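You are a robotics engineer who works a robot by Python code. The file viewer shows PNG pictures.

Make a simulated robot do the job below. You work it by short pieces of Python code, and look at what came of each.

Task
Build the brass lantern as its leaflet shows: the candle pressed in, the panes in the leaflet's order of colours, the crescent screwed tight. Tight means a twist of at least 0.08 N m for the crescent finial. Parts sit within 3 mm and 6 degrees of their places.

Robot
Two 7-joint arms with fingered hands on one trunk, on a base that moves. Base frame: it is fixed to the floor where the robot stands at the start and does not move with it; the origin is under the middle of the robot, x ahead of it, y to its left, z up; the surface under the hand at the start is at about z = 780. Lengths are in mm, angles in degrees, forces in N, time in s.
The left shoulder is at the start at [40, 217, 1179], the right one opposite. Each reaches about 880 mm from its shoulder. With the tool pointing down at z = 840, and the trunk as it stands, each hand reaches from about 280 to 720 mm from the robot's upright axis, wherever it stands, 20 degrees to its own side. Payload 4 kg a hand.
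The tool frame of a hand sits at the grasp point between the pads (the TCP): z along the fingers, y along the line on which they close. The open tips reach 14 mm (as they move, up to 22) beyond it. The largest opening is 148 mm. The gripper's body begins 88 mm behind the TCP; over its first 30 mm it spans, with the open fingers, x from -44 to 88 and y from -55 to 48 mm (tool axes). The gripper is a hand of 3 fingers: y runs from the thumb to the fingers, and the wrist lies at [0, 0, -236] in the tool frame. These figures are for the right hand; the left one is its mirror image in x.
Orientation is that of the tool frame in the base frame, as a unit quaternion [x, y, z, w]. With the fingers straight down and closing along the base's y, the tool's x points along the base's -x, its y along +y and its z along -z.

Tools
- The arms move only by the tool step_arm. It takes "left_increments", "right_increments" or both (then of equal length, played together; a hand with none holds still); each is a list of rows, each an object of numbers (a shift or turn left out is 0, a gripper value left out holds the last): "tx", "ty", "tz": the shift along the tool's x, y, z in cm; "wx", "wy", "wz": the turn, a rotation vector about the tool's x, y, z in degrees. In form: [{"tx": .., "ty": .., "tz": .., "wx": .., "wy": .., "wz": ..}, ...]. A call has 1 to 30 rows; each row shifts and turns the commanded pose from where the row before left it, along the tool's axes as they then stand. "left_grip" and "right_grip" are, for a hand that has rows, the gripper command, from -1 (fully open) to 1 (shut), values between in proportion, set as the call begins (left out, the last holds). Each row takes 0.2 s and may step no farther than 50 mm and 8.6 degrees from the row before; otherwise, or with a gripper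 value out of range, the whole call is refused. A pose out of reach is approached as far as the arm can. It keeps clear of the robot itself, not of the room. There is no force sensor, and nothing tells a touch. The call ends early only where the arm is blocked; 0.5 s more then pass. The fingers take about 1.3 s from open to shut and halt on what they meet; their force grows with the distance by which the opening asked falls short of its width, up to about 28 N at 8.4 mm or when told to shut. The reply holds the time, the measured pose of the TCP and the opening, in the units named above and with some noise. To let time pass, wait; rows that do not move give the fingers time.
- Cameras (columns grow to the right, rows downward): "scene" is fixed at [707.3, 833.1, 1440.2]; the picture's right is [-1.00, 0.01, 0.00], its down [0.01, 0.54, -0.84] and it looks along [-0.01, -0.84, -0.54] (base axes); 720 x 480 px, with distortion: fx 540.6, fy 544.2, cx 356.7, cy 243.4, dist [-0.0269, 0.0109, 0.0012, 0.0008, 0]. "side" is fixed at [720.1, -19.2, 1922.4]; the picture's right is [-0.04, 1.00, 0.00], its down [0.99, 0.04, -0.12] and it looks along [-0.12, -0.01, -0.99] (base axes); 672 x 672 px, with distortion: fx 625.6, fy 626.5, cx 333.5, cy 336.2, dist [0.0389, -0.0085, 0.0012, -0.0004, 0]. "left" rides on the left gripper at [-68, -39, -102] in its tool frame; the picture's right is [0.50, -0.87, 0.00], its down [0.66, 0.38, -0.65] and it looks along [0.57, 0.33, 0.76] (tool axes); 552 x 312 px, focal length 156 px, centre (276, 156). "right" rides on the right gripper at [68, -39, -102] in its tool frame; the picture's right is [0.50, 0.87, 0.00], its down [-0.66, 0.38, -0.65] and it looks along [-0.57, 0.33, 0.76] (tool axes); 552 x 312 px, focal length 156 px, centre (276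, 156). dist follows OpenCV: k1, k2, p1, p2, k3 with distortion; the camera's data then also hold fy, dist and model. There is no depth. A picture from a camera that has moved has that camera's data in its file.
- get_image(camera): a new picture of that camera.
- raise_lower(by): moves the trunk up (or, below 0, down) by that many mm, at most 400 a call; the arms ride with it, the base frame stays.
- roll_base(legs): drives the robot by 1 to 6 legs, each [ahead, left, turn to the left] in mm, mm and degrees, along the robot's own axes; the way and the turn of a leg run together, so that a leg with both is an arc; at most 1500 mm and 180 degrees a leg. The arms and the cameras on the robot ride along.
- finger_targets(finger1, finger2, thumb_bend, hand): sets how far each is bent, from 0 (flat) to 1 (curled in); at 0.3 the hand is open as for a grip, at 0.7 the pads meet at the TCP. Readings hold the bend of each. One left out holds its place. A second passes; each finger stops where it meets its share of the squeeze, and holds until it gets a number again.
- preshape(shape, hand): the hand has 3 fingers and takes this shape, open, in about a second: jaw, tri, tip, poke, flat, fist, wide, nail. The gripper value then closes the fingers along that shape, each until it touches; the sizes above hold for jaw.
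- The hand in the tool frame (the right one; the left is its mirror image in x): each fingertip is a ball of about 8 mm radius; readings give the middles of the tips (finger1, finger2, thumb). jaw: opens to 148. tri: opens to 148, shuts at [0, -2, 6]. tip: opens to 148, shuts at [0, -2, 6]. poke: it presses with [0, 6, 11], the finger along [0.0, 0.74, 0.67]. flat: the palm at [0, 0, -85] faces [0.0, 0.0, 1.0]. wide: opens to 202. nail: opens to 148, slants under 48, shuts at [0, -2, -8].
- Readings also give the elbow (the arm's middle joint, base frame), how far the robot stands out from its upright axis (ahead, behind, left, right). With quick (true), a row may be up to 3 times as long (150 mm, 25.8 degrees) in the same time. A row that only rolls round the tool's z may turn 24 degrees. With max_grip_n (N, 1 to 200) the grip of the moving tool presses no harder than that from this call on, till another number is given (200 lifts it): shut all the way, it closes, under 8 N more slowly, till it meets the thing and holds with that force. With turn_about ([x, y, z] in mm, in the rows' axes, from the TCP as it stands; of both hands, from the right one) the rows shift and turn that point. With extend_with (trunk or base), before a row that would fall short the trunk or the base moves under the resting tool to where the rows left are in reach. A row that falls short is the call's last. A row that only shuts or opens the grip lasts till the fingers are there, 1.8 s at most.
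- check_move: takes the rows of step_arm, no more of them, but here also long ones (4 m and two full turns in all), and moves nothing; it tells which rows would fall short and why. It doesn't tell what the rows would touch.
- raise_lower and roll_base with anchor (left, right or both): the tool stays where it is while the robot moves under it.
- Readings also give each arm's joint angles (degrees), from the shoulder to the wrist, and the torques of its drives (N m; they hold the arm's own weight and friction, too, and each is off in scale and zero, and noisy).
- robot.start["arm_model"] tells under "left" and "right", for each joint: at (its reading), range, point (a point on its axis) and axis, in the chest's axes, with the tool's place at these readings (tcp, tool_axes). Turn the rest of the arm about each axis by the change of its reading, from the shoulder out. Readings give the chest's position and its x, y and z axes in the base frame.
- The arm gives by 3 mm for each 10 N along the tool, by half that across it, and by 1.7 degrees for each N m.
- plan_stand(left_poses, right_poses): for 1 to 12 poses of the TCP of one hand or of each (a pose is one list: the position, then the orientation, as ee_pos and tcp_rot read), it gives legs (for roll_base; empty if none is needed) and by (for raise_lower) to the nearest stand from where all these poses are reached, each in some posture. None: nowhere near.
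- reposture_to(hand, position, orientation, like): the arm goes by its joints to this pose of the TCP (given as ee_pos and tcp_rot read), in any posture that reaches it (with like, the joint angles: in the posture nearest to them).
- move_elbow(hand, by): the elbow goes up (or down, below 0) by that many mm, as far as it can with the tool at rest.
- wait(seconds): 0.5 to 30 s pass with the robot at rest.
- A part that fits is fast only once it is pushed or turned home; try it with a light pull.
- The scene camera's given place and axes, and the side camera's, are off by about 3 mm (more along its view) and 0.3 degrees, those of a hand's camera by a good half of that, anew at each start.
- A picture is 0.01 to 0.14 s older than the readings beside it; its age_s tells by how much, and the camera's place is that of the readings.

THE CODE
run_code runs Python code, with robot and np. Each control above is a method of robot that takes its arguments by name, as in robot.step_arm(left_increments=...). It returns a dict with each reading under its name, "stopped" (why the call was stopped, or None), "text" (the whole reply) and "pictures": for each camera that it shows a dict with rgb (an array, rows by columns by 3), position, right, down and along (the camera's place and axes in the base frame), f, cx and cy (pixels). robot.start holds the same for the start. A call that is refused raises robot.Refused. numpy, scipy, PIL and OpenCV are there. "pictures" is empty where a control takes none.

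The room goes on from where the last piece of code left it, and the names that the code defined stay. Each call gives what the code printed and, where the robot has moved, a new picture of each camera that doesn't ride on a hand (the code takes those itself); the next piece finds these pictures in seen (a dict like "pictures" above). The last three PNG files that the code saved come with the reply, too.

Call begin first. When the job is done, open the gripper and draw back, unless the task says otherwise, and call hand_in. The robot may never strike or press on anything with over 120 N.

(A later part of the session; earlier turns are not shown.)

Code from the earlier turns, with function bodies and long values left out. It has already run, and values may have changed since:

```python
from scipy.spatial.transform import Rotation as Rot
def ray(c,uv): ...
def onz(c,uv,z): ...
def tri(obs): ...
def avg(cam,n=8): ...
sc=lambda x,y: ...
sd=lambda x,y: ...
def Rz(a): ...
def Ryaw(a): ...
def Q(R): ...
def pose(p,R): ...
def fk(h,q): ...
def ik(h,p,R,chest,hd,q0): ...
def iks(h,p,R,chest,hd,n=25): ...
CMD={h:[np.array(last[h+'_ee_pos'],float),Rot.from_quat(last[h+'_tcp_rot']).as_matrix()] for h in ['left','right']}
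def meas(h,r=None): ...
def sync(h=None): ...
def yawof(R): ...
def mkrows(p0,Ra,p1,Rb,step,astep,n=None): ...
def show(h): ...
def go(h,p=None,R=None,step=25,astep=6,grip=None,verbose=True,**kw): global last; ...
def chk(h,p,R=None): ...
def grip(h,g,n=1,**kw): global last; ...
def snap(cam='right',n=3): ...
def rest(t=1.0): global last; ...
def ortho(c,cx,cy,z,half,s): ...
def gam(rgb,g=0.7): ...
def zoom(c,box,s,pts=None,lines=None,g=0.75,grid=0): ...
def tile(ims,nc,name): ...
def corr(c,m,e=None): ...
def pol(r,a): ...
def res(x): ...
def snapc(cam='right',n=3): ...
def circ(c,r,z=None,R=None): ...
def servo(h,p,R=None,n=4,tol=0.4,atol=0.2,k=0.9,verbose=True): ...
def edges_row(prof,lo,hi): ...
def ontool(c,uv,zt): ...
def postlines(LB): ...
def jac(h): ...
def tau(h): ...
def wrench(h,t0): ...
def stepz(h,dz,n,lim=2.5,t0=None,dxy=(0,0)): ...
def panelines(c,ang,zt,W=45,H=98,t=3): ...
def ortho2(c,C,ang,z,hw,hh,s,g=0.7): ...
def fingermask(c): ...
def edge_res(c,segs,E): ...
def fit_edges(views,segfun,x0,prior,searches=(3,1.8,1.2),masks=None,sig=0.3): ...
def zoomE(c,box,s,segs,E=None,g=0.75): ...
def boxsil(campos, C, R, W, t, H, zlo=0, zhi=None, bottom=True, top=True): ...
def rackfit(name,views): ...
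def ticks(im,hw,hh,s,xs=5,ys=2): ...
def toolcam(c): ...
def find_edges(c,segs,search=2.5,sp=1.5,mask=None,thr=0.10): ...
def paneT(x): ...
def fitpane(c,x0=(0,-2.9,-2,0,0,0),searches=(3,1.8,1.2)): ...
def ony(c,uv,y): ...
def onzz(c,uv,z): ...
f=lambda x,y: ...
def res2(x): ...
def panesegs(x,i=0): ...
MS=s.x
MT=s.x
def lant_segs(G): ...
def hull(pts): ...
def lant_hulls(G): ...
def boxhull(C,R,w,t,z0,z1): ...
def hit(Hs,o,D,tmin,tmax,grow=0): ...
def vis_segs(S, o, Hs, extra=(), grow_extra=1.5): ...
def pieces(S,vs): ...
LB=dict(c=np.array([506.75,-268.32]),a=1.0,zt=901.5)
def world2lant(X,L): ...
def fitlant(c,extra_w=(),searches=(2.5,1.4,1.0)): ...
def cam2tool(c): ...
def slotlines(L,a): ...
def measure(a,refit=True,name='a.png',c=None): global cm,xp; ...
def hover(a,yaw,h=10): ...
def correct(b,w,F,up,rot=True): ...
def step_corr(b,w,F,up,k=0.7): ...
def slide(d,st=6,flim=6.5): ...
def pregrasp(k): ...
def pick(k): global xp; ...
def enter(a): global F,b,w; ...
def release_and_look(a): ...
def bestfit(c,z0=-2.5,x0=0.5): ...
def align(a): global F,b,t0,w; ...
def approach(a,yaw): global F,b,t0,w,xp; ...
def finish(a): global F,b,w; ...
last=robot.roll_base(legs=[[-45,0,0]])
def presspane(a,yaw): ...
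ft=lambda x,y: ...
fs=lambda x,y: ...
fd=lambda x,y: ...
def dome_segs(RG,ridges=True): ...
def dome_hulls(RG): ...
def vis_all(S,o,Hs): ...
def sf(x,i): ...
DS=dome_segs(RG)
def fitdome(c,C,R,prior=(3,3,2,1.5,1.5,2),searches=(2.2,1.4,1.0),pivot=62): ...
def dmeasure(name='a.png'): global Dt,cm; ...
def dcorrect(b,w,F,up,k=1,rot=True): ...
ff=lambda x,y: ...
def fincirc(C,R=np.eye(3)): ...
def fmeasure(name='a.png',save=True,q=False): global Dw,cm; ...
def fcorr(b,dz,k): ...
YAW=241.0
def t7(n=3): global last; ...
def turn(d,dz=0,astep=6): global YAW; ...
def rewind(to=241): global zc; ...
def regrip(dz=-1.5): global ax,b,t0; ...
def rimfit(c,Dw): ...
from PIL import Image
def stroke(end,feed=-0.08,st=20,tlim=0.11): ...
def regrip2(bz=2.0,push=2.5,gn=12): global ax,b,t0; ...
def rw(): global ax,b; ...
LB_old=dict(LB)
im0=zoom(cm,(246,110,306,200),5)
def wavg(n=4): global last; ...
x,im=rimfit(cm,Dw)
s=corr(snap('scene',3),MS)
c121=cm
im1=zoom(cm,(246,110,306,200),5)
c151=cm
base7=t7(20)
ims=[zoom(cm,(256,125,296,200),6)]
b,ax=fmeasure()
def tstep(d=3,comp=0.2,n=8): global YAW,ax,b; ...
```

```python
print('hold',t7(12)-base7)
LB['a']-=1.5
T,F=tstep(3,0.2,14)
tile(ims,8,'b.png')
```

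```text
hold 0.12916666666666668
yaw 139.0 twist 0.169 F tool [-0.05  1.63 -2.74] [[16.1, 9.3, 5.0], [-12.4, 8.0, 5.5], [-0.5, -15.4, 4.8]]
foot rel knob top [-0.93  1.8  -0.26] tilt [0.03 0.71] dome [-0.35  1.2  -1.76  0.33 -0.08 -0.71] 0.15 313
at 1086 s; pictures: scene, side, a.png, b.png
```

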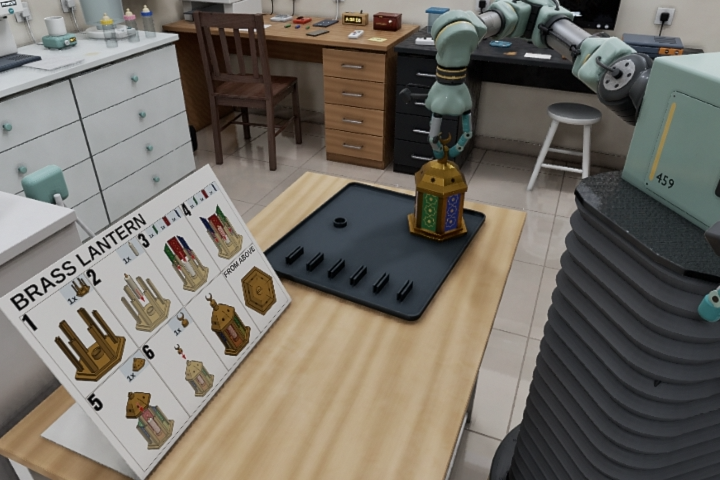

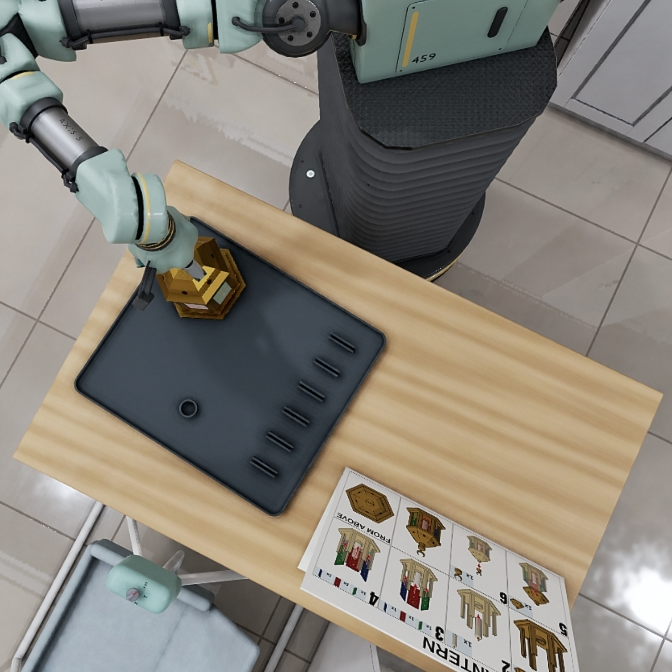

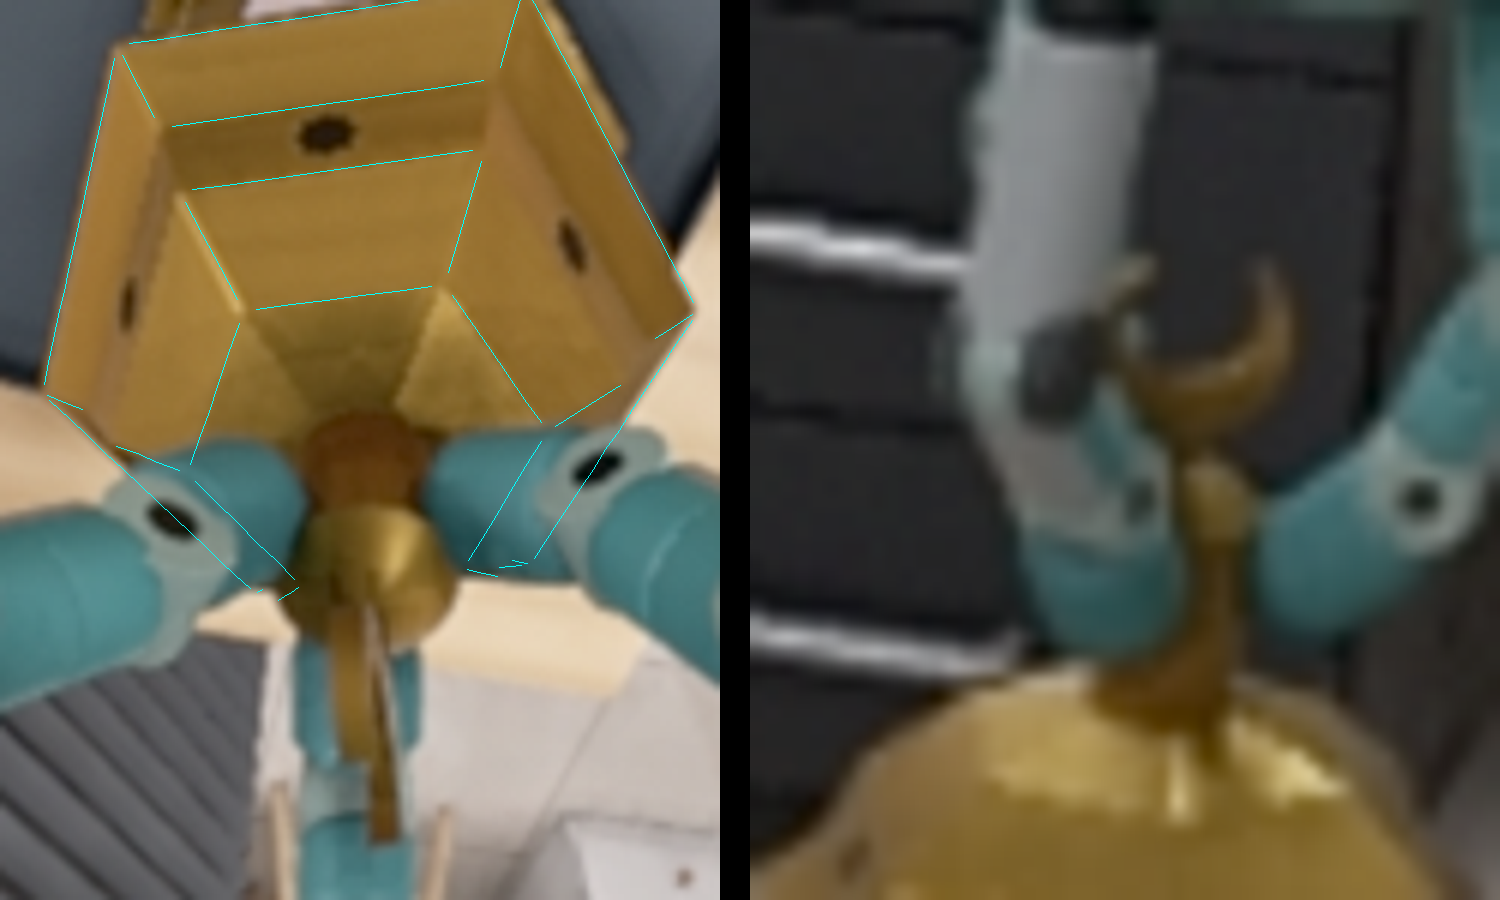

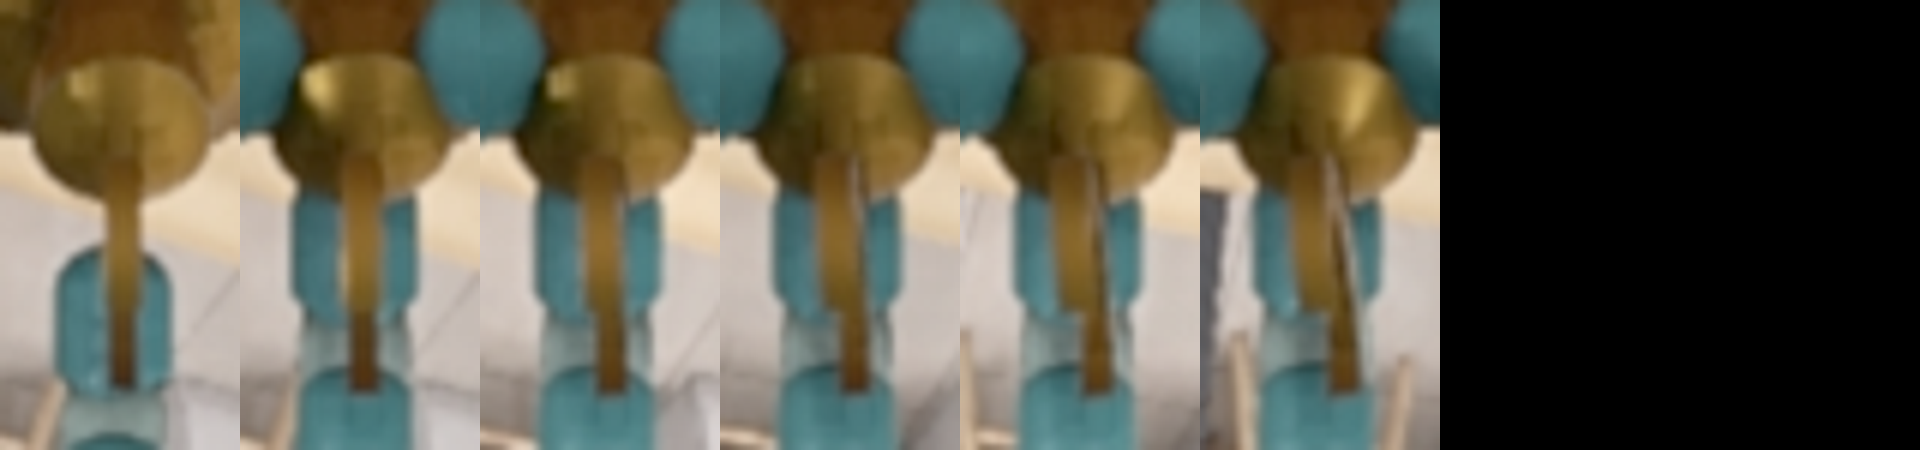

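```python
grip('right',1.0,max_grip_n=8)
grip('right',1.0,max_grip_n=3)
grip('right',0.55,n=3)
go('right',CMD['right'][0]+[0,0,2.5],verbose=False)
grip('right',0.0,n=4)
rest(0.6)
print('free t7',t7(10)-base7)
b,ax=fmeasure()
x,im=rimfit(cm,Dw)
go('right',CMD['right'][0]+[0,0,80],step=10)
rest(0.7)
s=corr(snap('scene',4),MS); c=snapc(n=3)
tile([zoom(c,(216,20,336,180),6),zoom(s,(395,115,485,250),7)],2,'c.png')
```

```text
grip 1.0 w 21.9 [0.64, 0.66, 0.64] [[17.5, 9.6, 5.7], [-15.1, 8.5, 5.8], [-0.8, -16.9, 5.1]] None
grip 1.0 w 21.9 [0.64, 0.66, 0.64] [[17.5, 9.6, 5.7], [-15.1, 7.0, 5.4], [-0.2, -18.4, 5.6]] None
grip 0.55 w 33.2 [0.61, 0.61, 0.61] [[20.8, 12.0, 5.1], [-21.6, 11.8, 5.5], [0.0, -23.5, 5.6]] None
grip 0.0 w 73.5 [0.5, 0.5, 0.5] [[38.1, 21.9, 5.9], [-38.9, 22.2, 5.9], [-0.4, -45.2, 6.4]] None
free t7 0.01200000000000001
foot rel knob top [-1.87  1.56 -0.25] tilt [0.14 0.71] dome [-0.52  0.29 -0.8   0.3  -0.07 -0.71] 0.14 323
rim [85.3  13.05  0.05  0.47] 0.14 43
right p [ 500.2 -264.5 1059.7] err [-0.18  0.68  4.06] rerr [-0.32  0.12 -0.11] yaw 138.9 w 73.5 q [25.9, 101.5, -7.9, 124.1, -114.0, 123.3, -44.5] stop None
at 1100 s; pictures: scene, side, a.png, c.png
```

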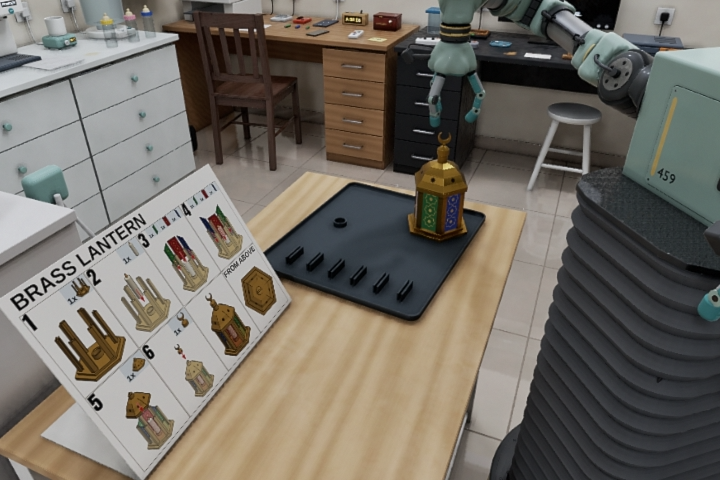

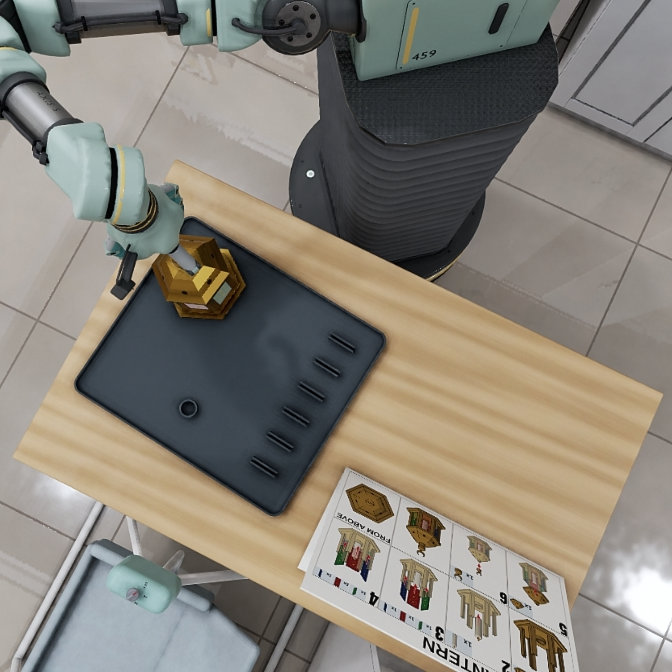

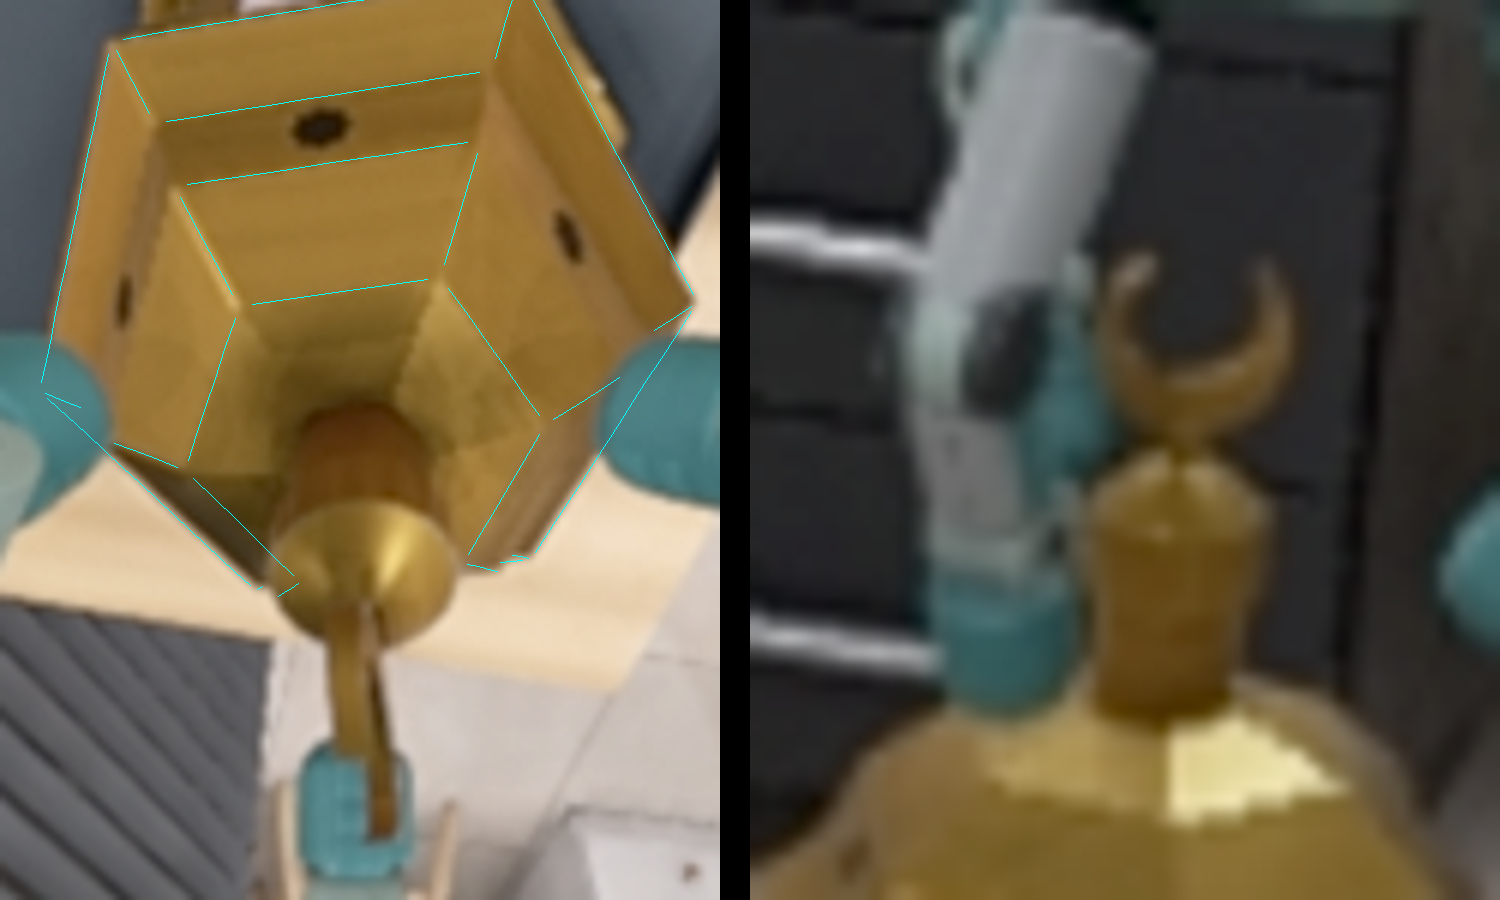

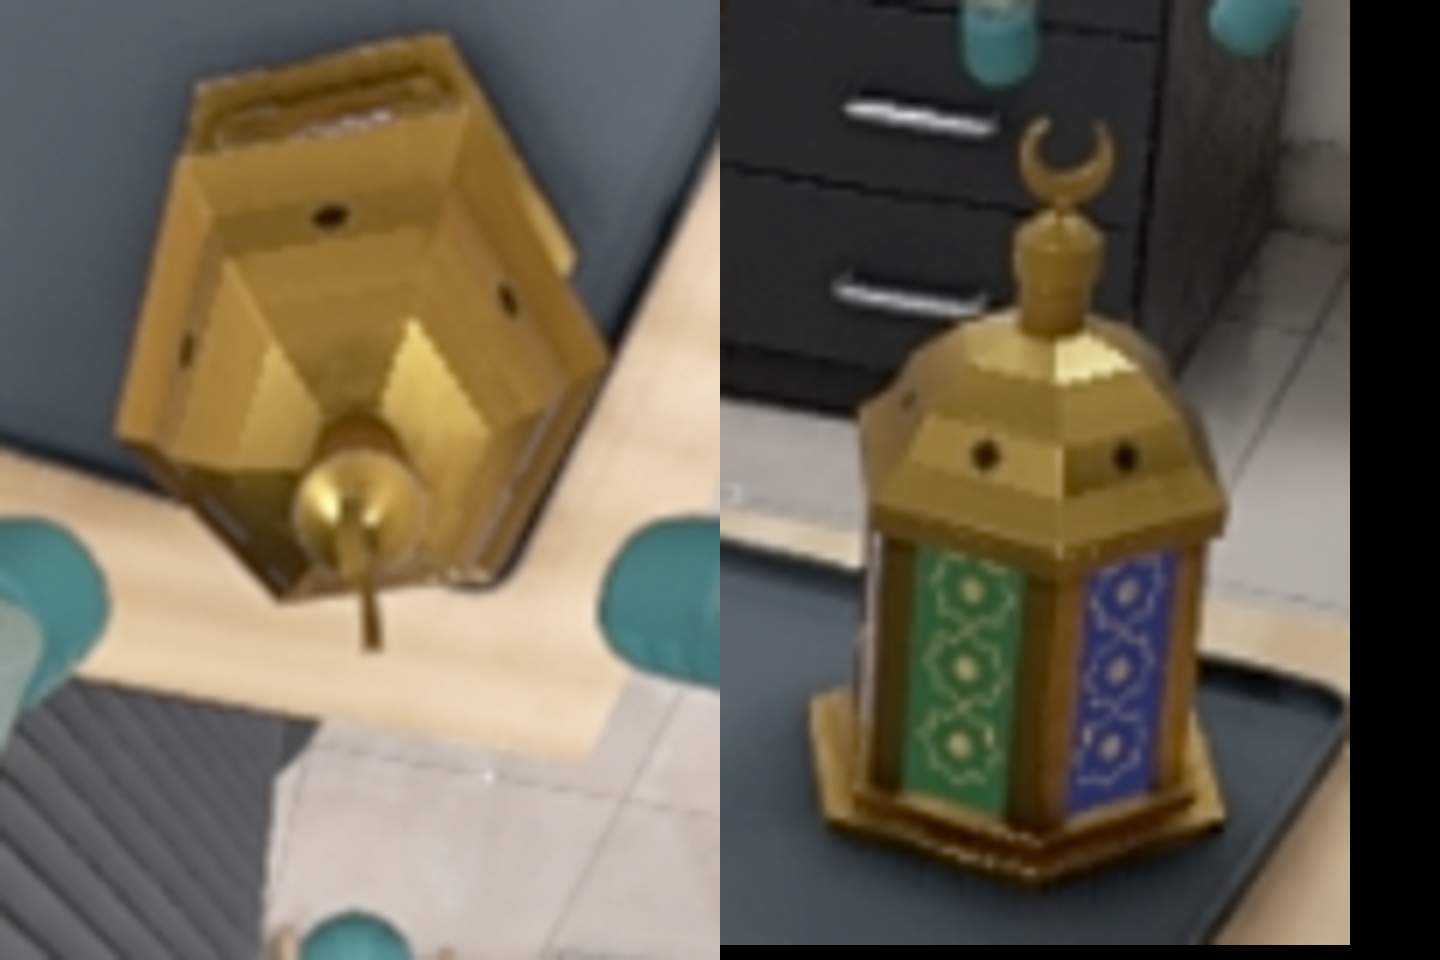

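```python
print(LB, LB_old)
views=[c]
for yw in (79,199,19):
    turn(yw-YAW,0,astep=12); rest(0.8); views.append(snapc(n=3))
ts=[]
for v in views:
    D,x_,r,n,sg,E=fitdome(v,np.r_[LB['c'],895.0],Rz(LB['a']-0.5),prior=(3,3,2,1,1,2),searches=(2.5,1.4,1),pivot=0)
    print(x_,'%.2f'%r,n); ts.append(zoomE(v,(216,20,336,180),4,sg))
tile(ts,4,'a.png')
Image.fromarray(s['rgb'].astype(np.uint8)[160:480,0:300]).resize((1500,1600),Image.LANCZOS).save('b.png')
```

```text
{'c': array([ 502.55, -267.7 ]), 'a': -2.7, 'zt': 901.5} {'c': array([ 506.55, -267.9 ]), 'a': 1.0, 'zt': 901.5}
[ 0.5   1.01 -0.78  0.09 -0.15 -0.05] 0.13 302
[ 0.65  0.48 -0.9   0.01 -0.11 -0.05] 0.12 310
[-0.29 -0.03 -0.79 -0.05  0.16  0.11] 0.15 325
[ 0.53 -0.67 -0.01  0.05 -0.14  0.21] 0.19 306
at 1109 s; pictures: scene, side, a.png, b.png
```

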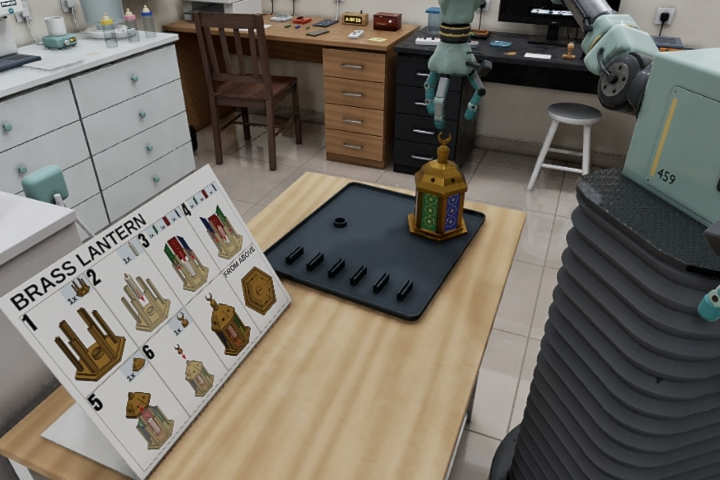

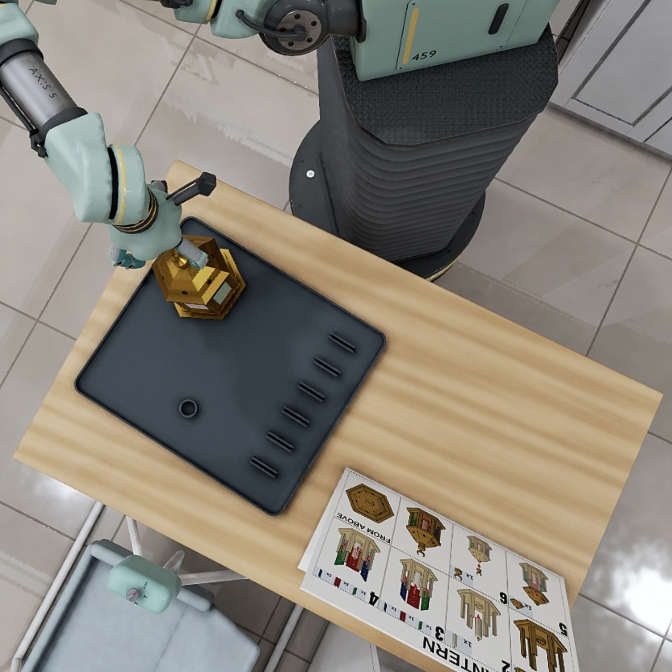

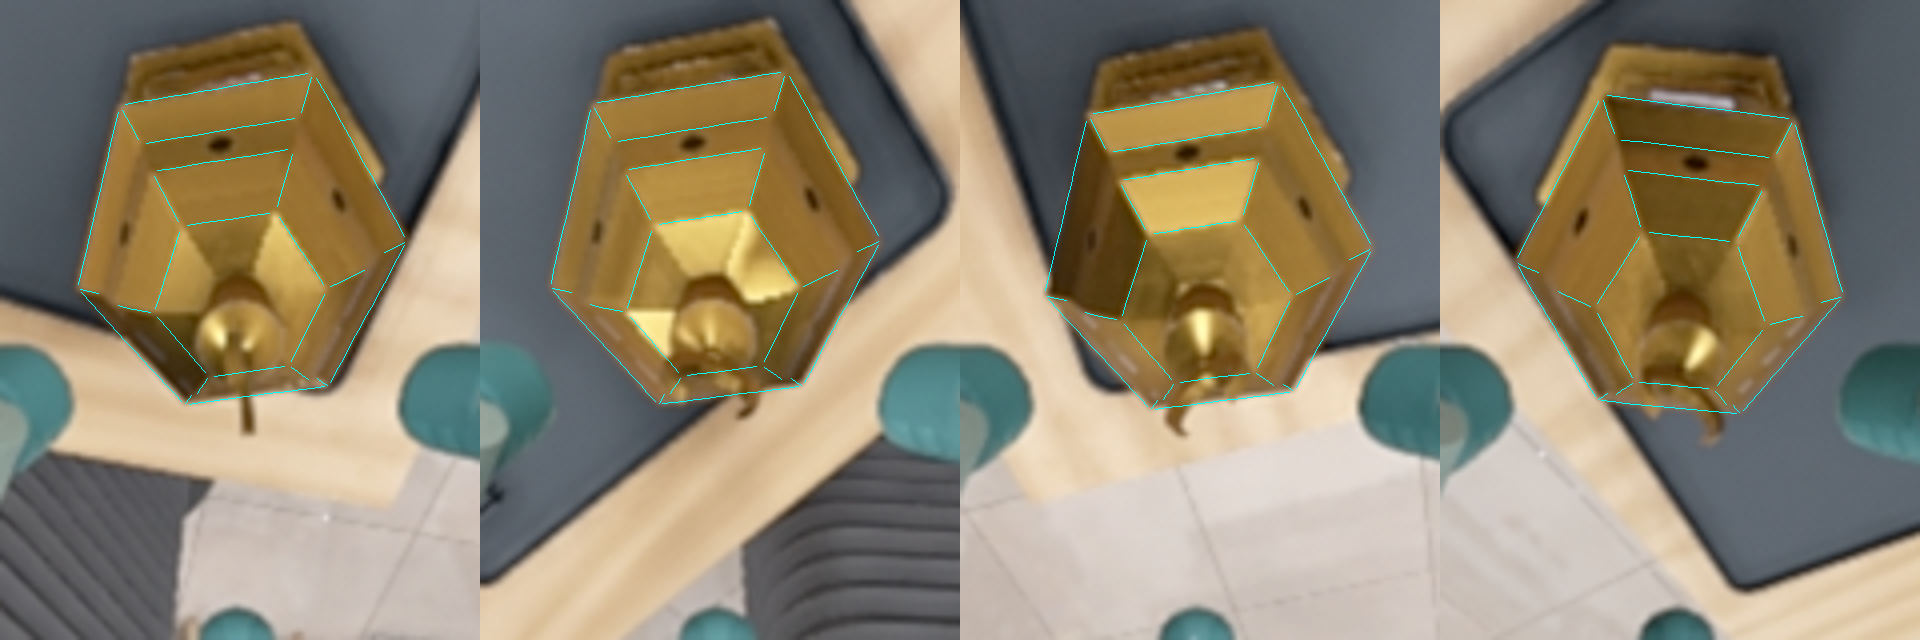

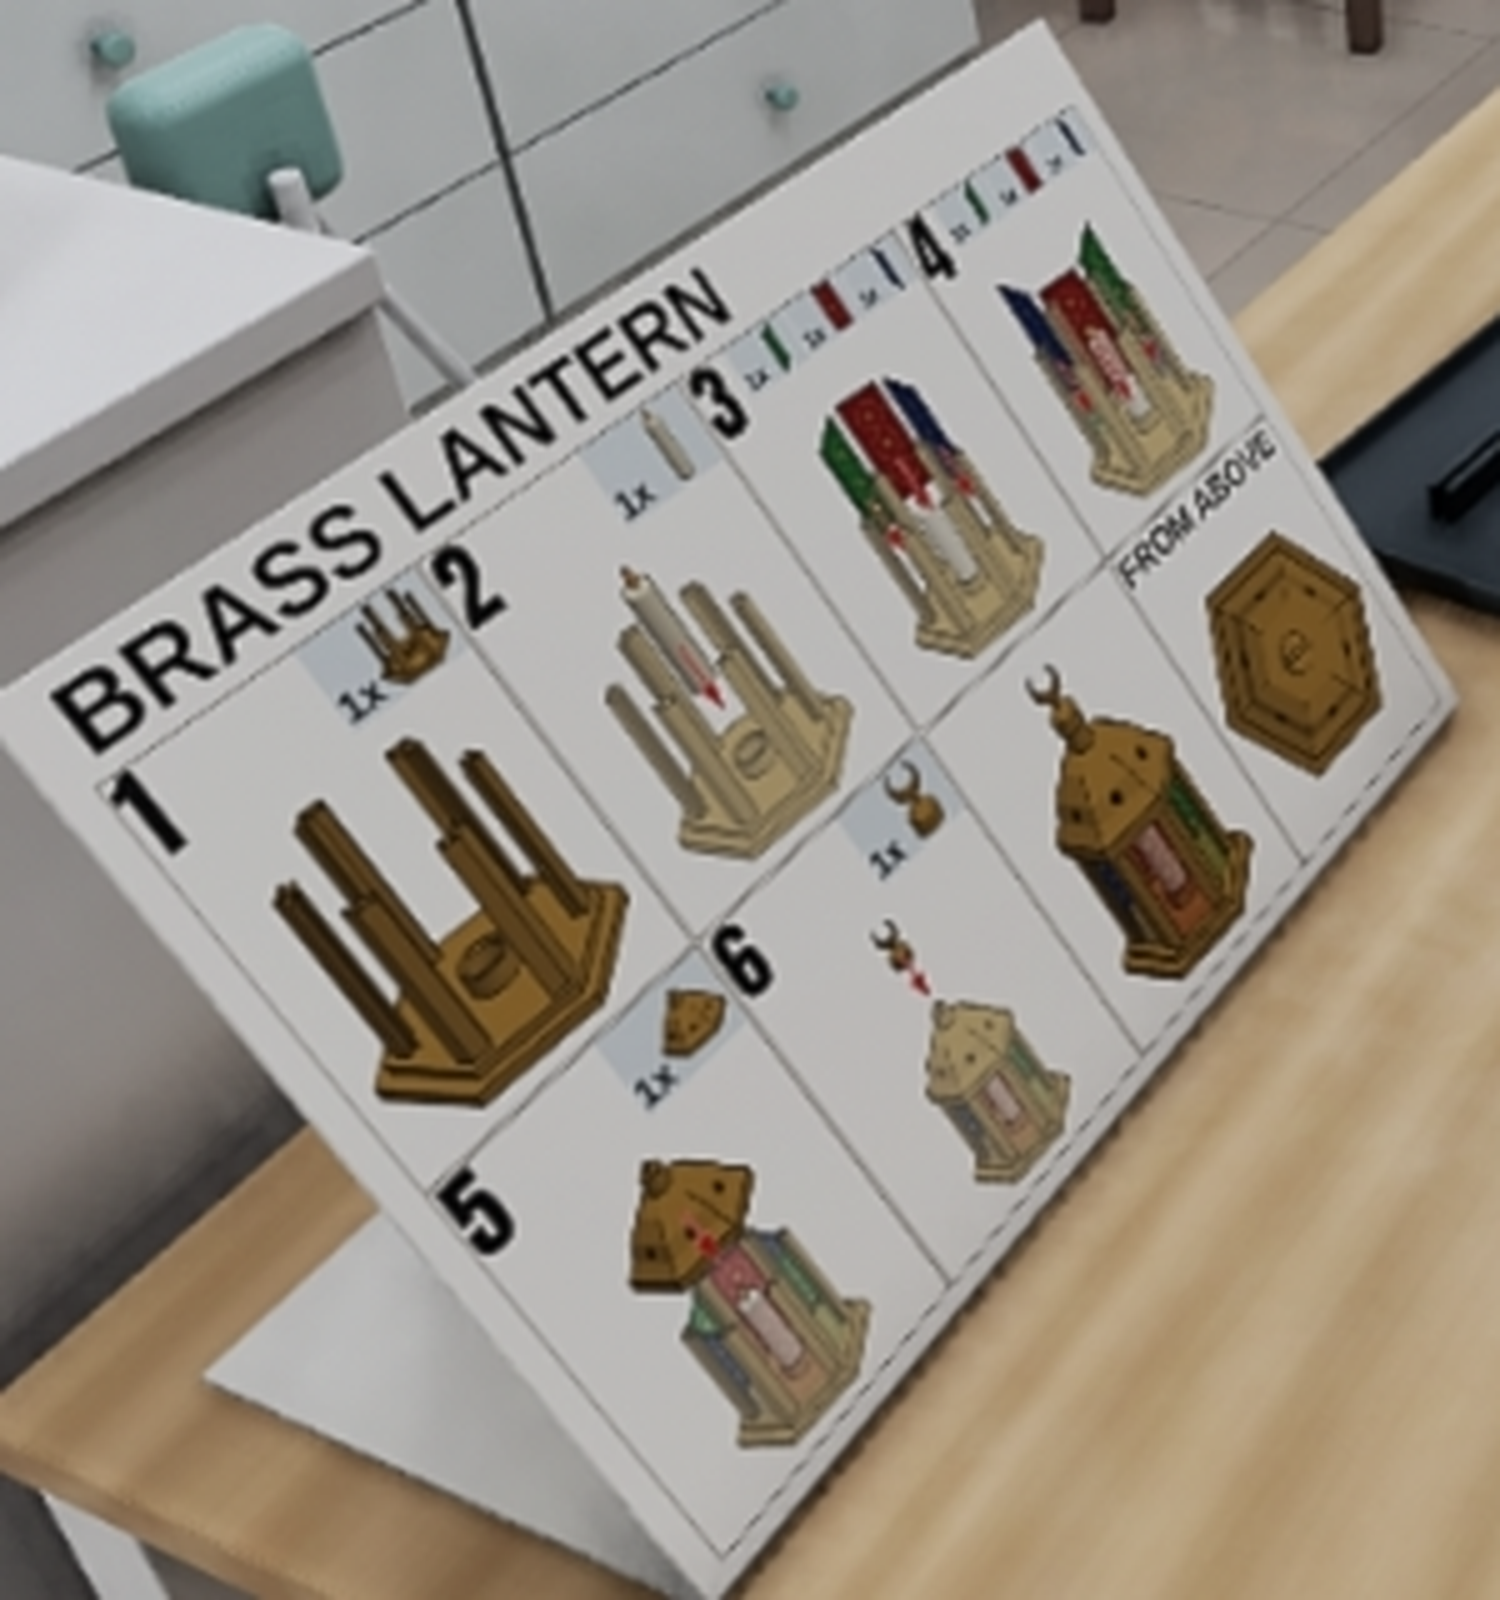

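```python
LBs=dict(LB); LB['a']=-1.0; LB['c']=np.array([503.0,-267.3])
ts=[]
sd=corr(snap('side',4),MT); s=corr(snap('scene',4),MS)
for v in views:
    D,x_,r,n,sg,E=fitdome(v,np.r_[502.8,-267.5,894.5],Rz(-3.2),prior=(3,3,2,.3,.3,2),searches=(2.5,1.4,1),pivot=0)
    pts=np.array(DS).reshape(-1,3)@D[1].T+D[0]
    try:
        L,xl,rl,nl,sl,El=fitlant(v,extra_w=[pts])
        rel=L[1].T@(D[0]-L[0]); rr=np.degrees(Rot.from_matrix(L[1].T@D[1]).as_rotvec())
        print('base',xl,'%.2f'%rl,nl,'dome rel',rel,rr)
        ts.append(zoomE(v,(236,20,326,90),5,sl))
    except Exception as e: print('err',e)
tile(ts,4,'a.png')
```

```text
base [ 0.9   0.93 -0.06  0.   -0.   -0.78] 0.09 51 dome rel [-0.85 -0.34 -7.23] [ 0.08 -0.12 -1.47]
base [ 0.67 -0.57 -0.1  -0.   -0.   -0.91] 0.09 53 dome rel [-0.5   0.63 -7.3 ] [ 0.01 -0.09 -1.34]
base [-0.33  0.42 -0.13 -0.    0.   -0.67] 0.15 55 dome rel [-0.37 -0.85 -7.17] [-0.05  0.14 -1.42]
base [ 0.52 -0.79  0.32  0.    0.   -0.43] 0.10 54 dome rel [-0.45 -0.29 -6.83] [ 0.03 -0.11 -1.54]
at 1109 s; pictures: a.png
```

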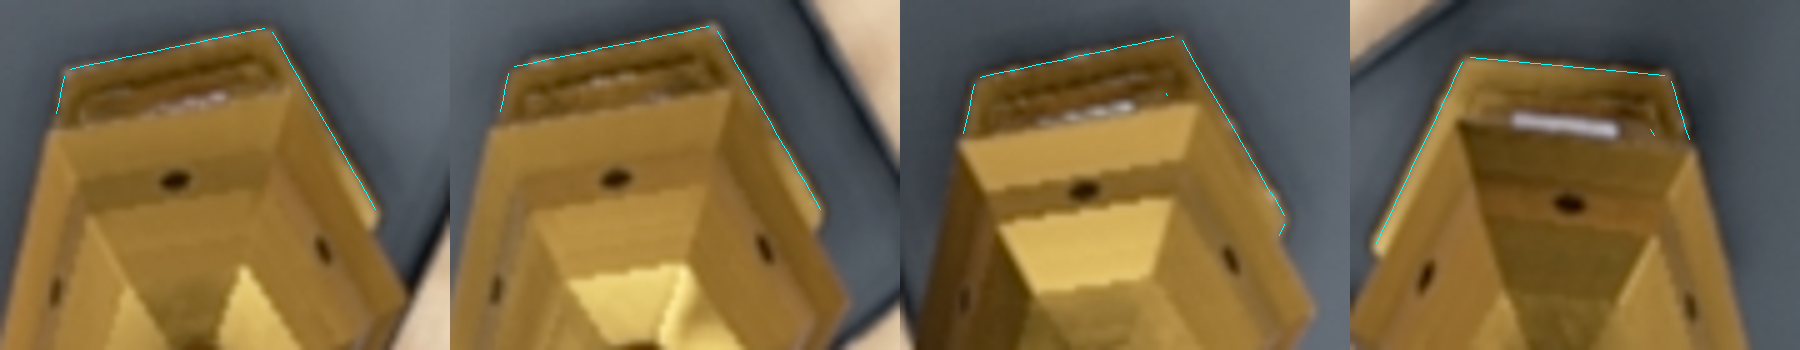

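```python
go('right',CMD['right'][0]+[0,0,50],step=15)
turn(60,0,astep=10)
go('right',CMD['right'][0]+[-40,-130,10],step=20,grip=-1.0,max_grip_n=200)
rest(2.0)
s=corr(snap('scene',4),MS); sd=corr(snap('side',4),MT); c=snapc(n=3)
tile([zoom(s,(395,115,485,250),7),zoom(sd,(140,215,260,335),8)],2,'a.png')
Image.fromarray(c['rgb'].astype(np.uint8)).resize((1656,936),Image.BICUBIC).save('b.png')
```

```text
right p [ 501.7 -264.  1066.9] err [  1.32   1.18 -38.74] rerr [  -0.24   -0.17 -106.16] yaw -87.2 w 73.6 q [16.6, 118.5, -12.2, 123.5, -93.2, 96.7, -173.0] stop None
right p [ 508.9 -130.1 1074.2] err [ 48.52 265.08 -41.44] rerr [   0.3    -0.62 -165.76] yaw -86.8 w 147.1 q [-14.3, 127.2, 21.3, 130.7, -83.8, 83.0, -145.0] stop None
at 1115 s; pictures: scene, side, a.png, b.png
```

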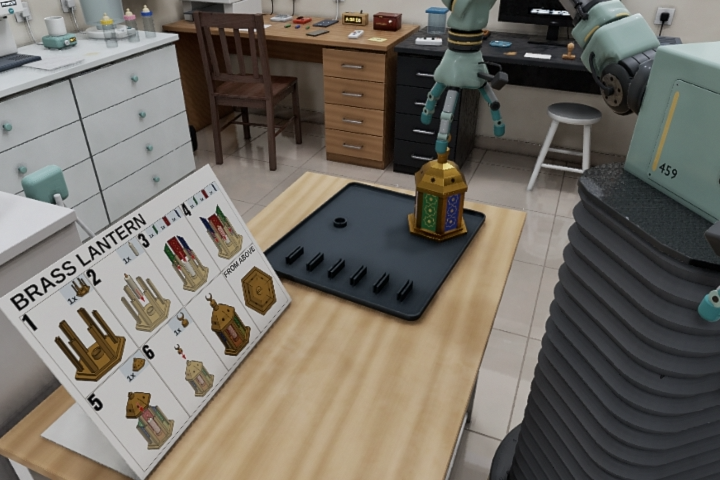

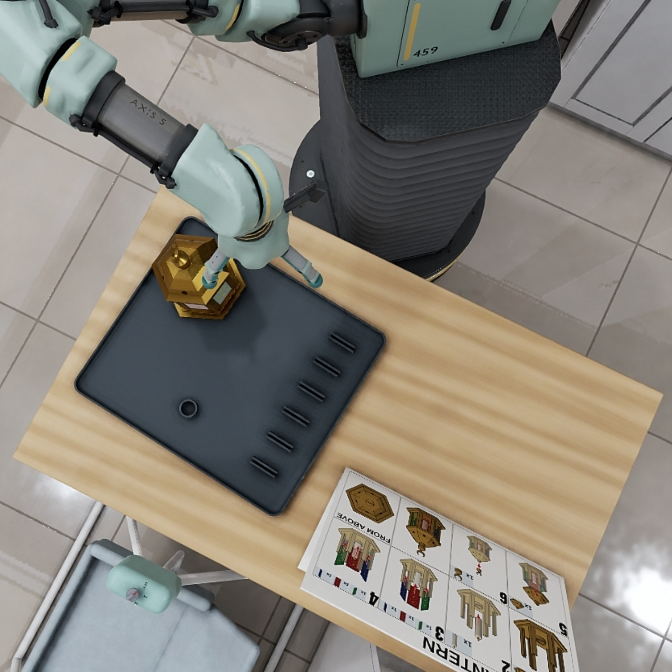

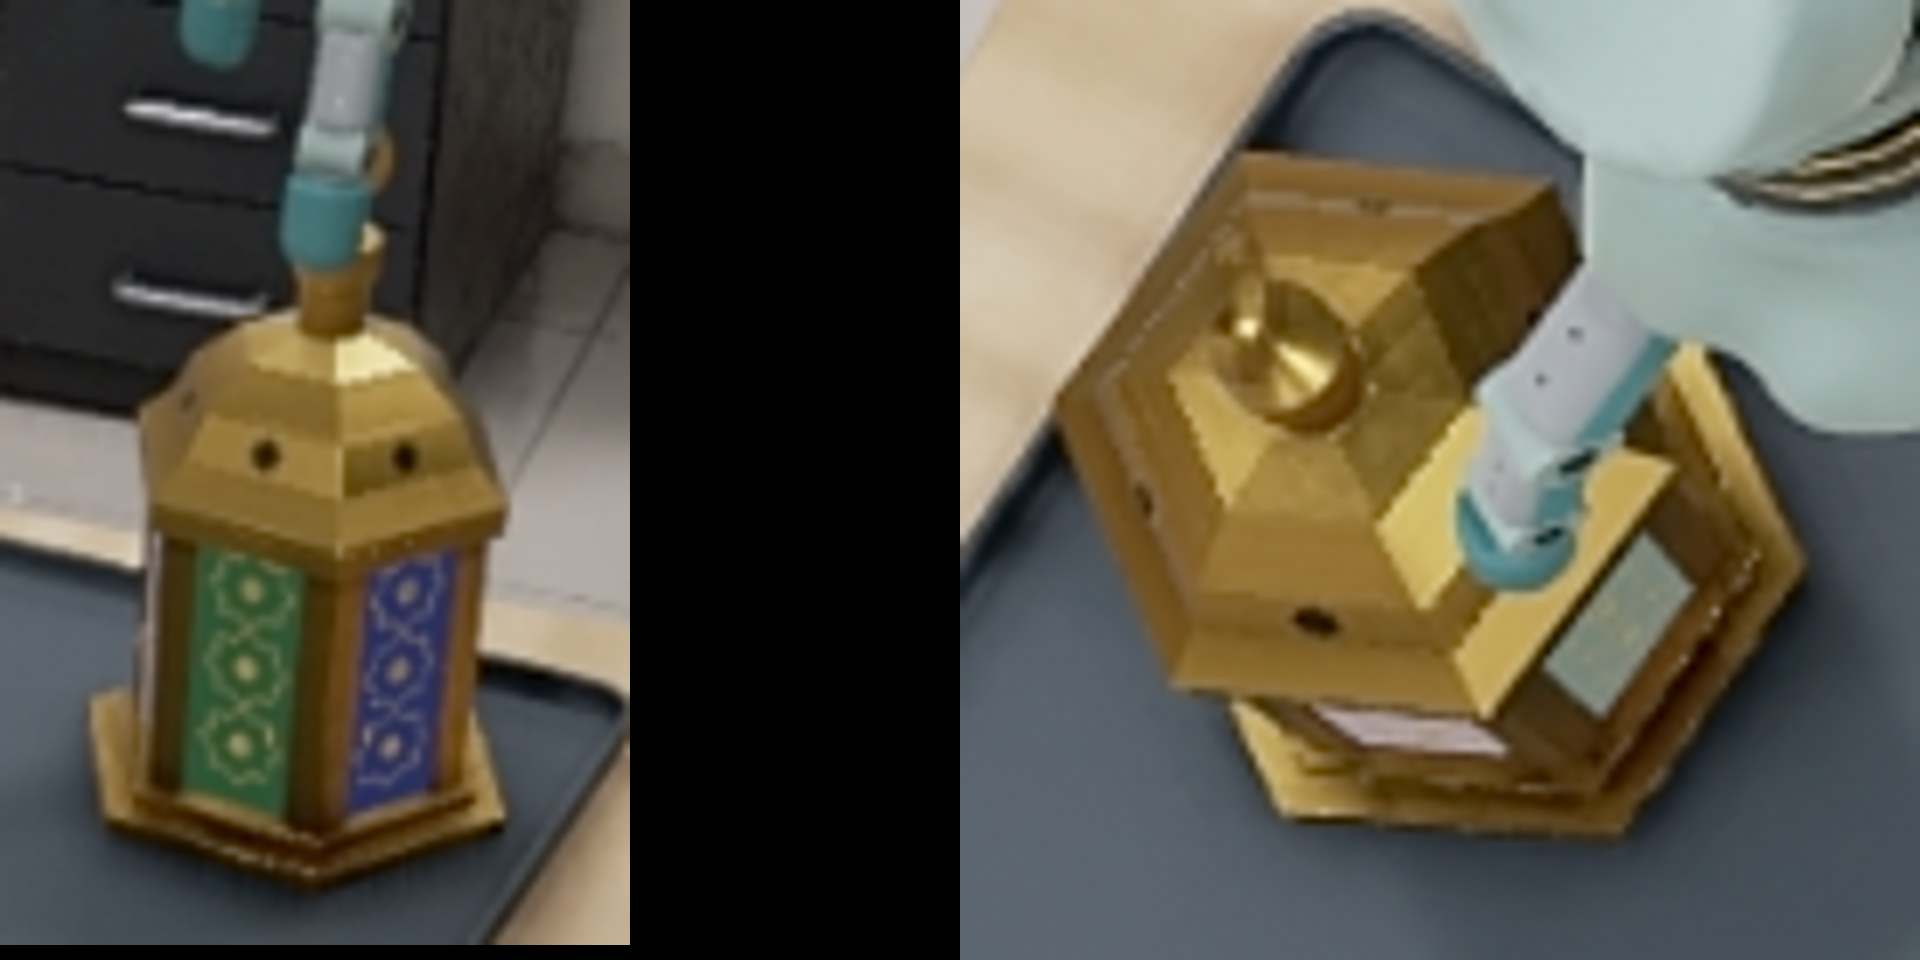

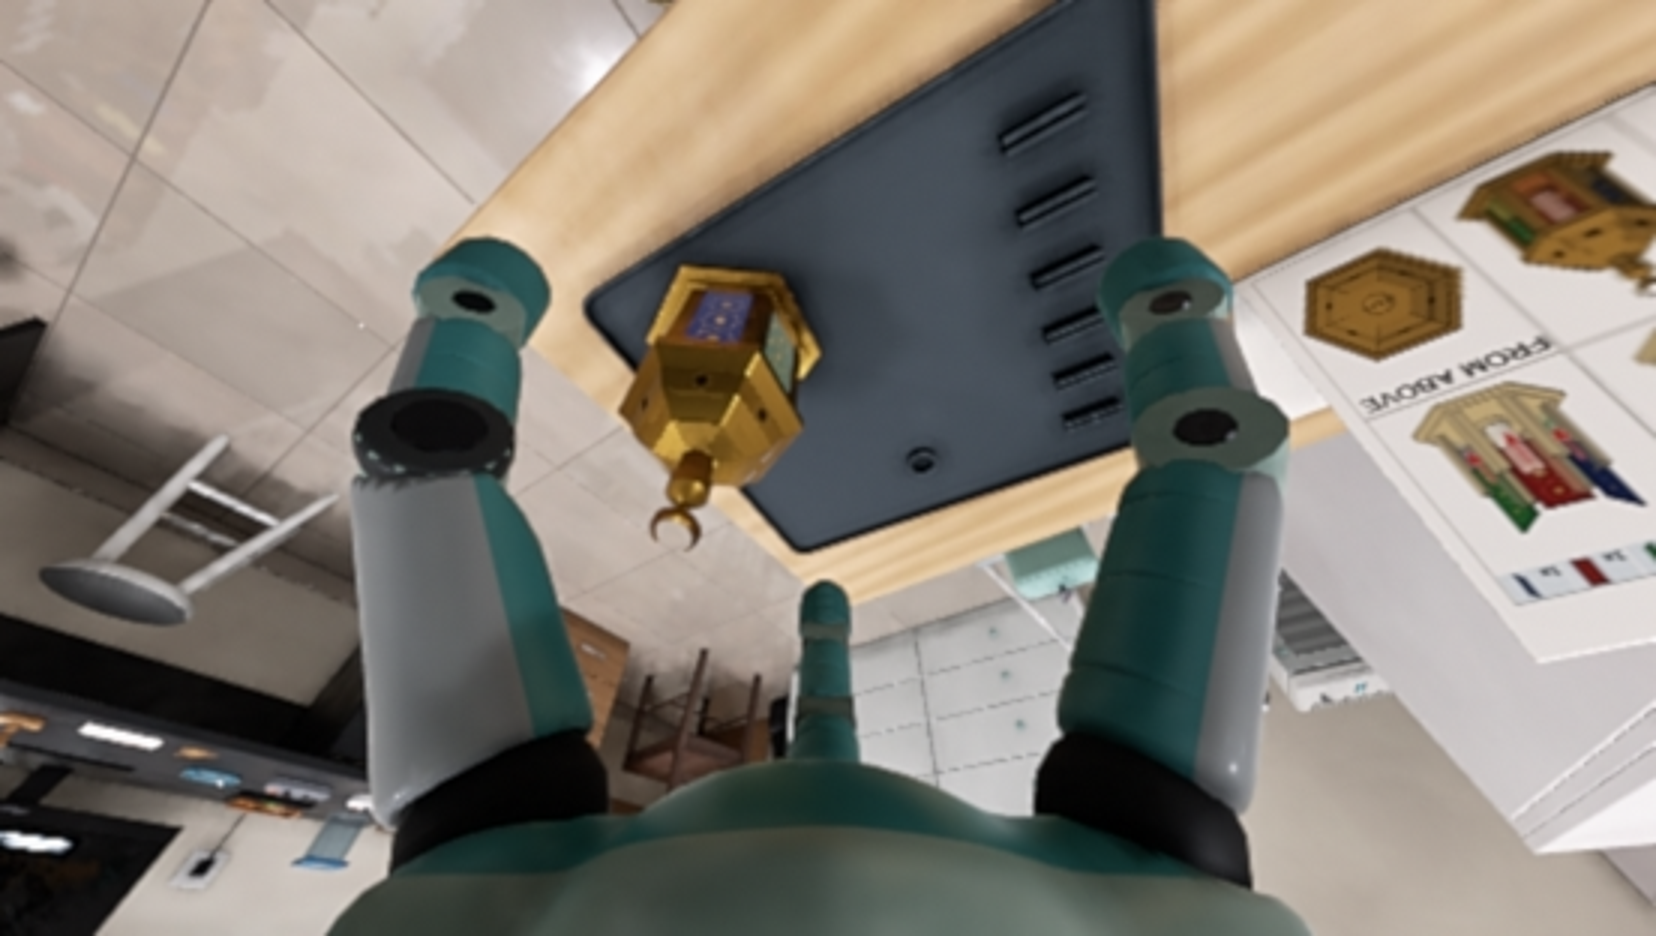

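```python
sync('right')
go('right',CMD['right'][0]+[0,20,70],step=15)
rest(3.0)
s=corr(snap('scene',4),MS); c=snapc(n=3)
D,x_,r,n,sg,E=fitdome(c,np.r_[502.8,-267.5,894.5],Rz(-3.2),prior=(3,3,2,1,1,2),searches=(2.5,1.4,1),pivot=0)
print('dome change',x_,r,n)
tile([zoom(s,(395,115,485,250),7),zoomE(c,(190,70,290,205),7,sg)],2,'a.png')
```

```text
right p [ 508.6 -107.9 1146. ] err [-0.3  2.3  1.8] rerr [ 0.08 -0.08  0.  ] yaw -86.7 w 147.1 q [-10.1, 133.0, 26.5, 123.5, -75.6, 91.3, -152.7] stop None
dome change [ 0.88 -1.58 -1.6  -0.2  -0.88  0.58] 0.1827729755611536 165
at 1119 s; pictures: scene, side, a.png
```

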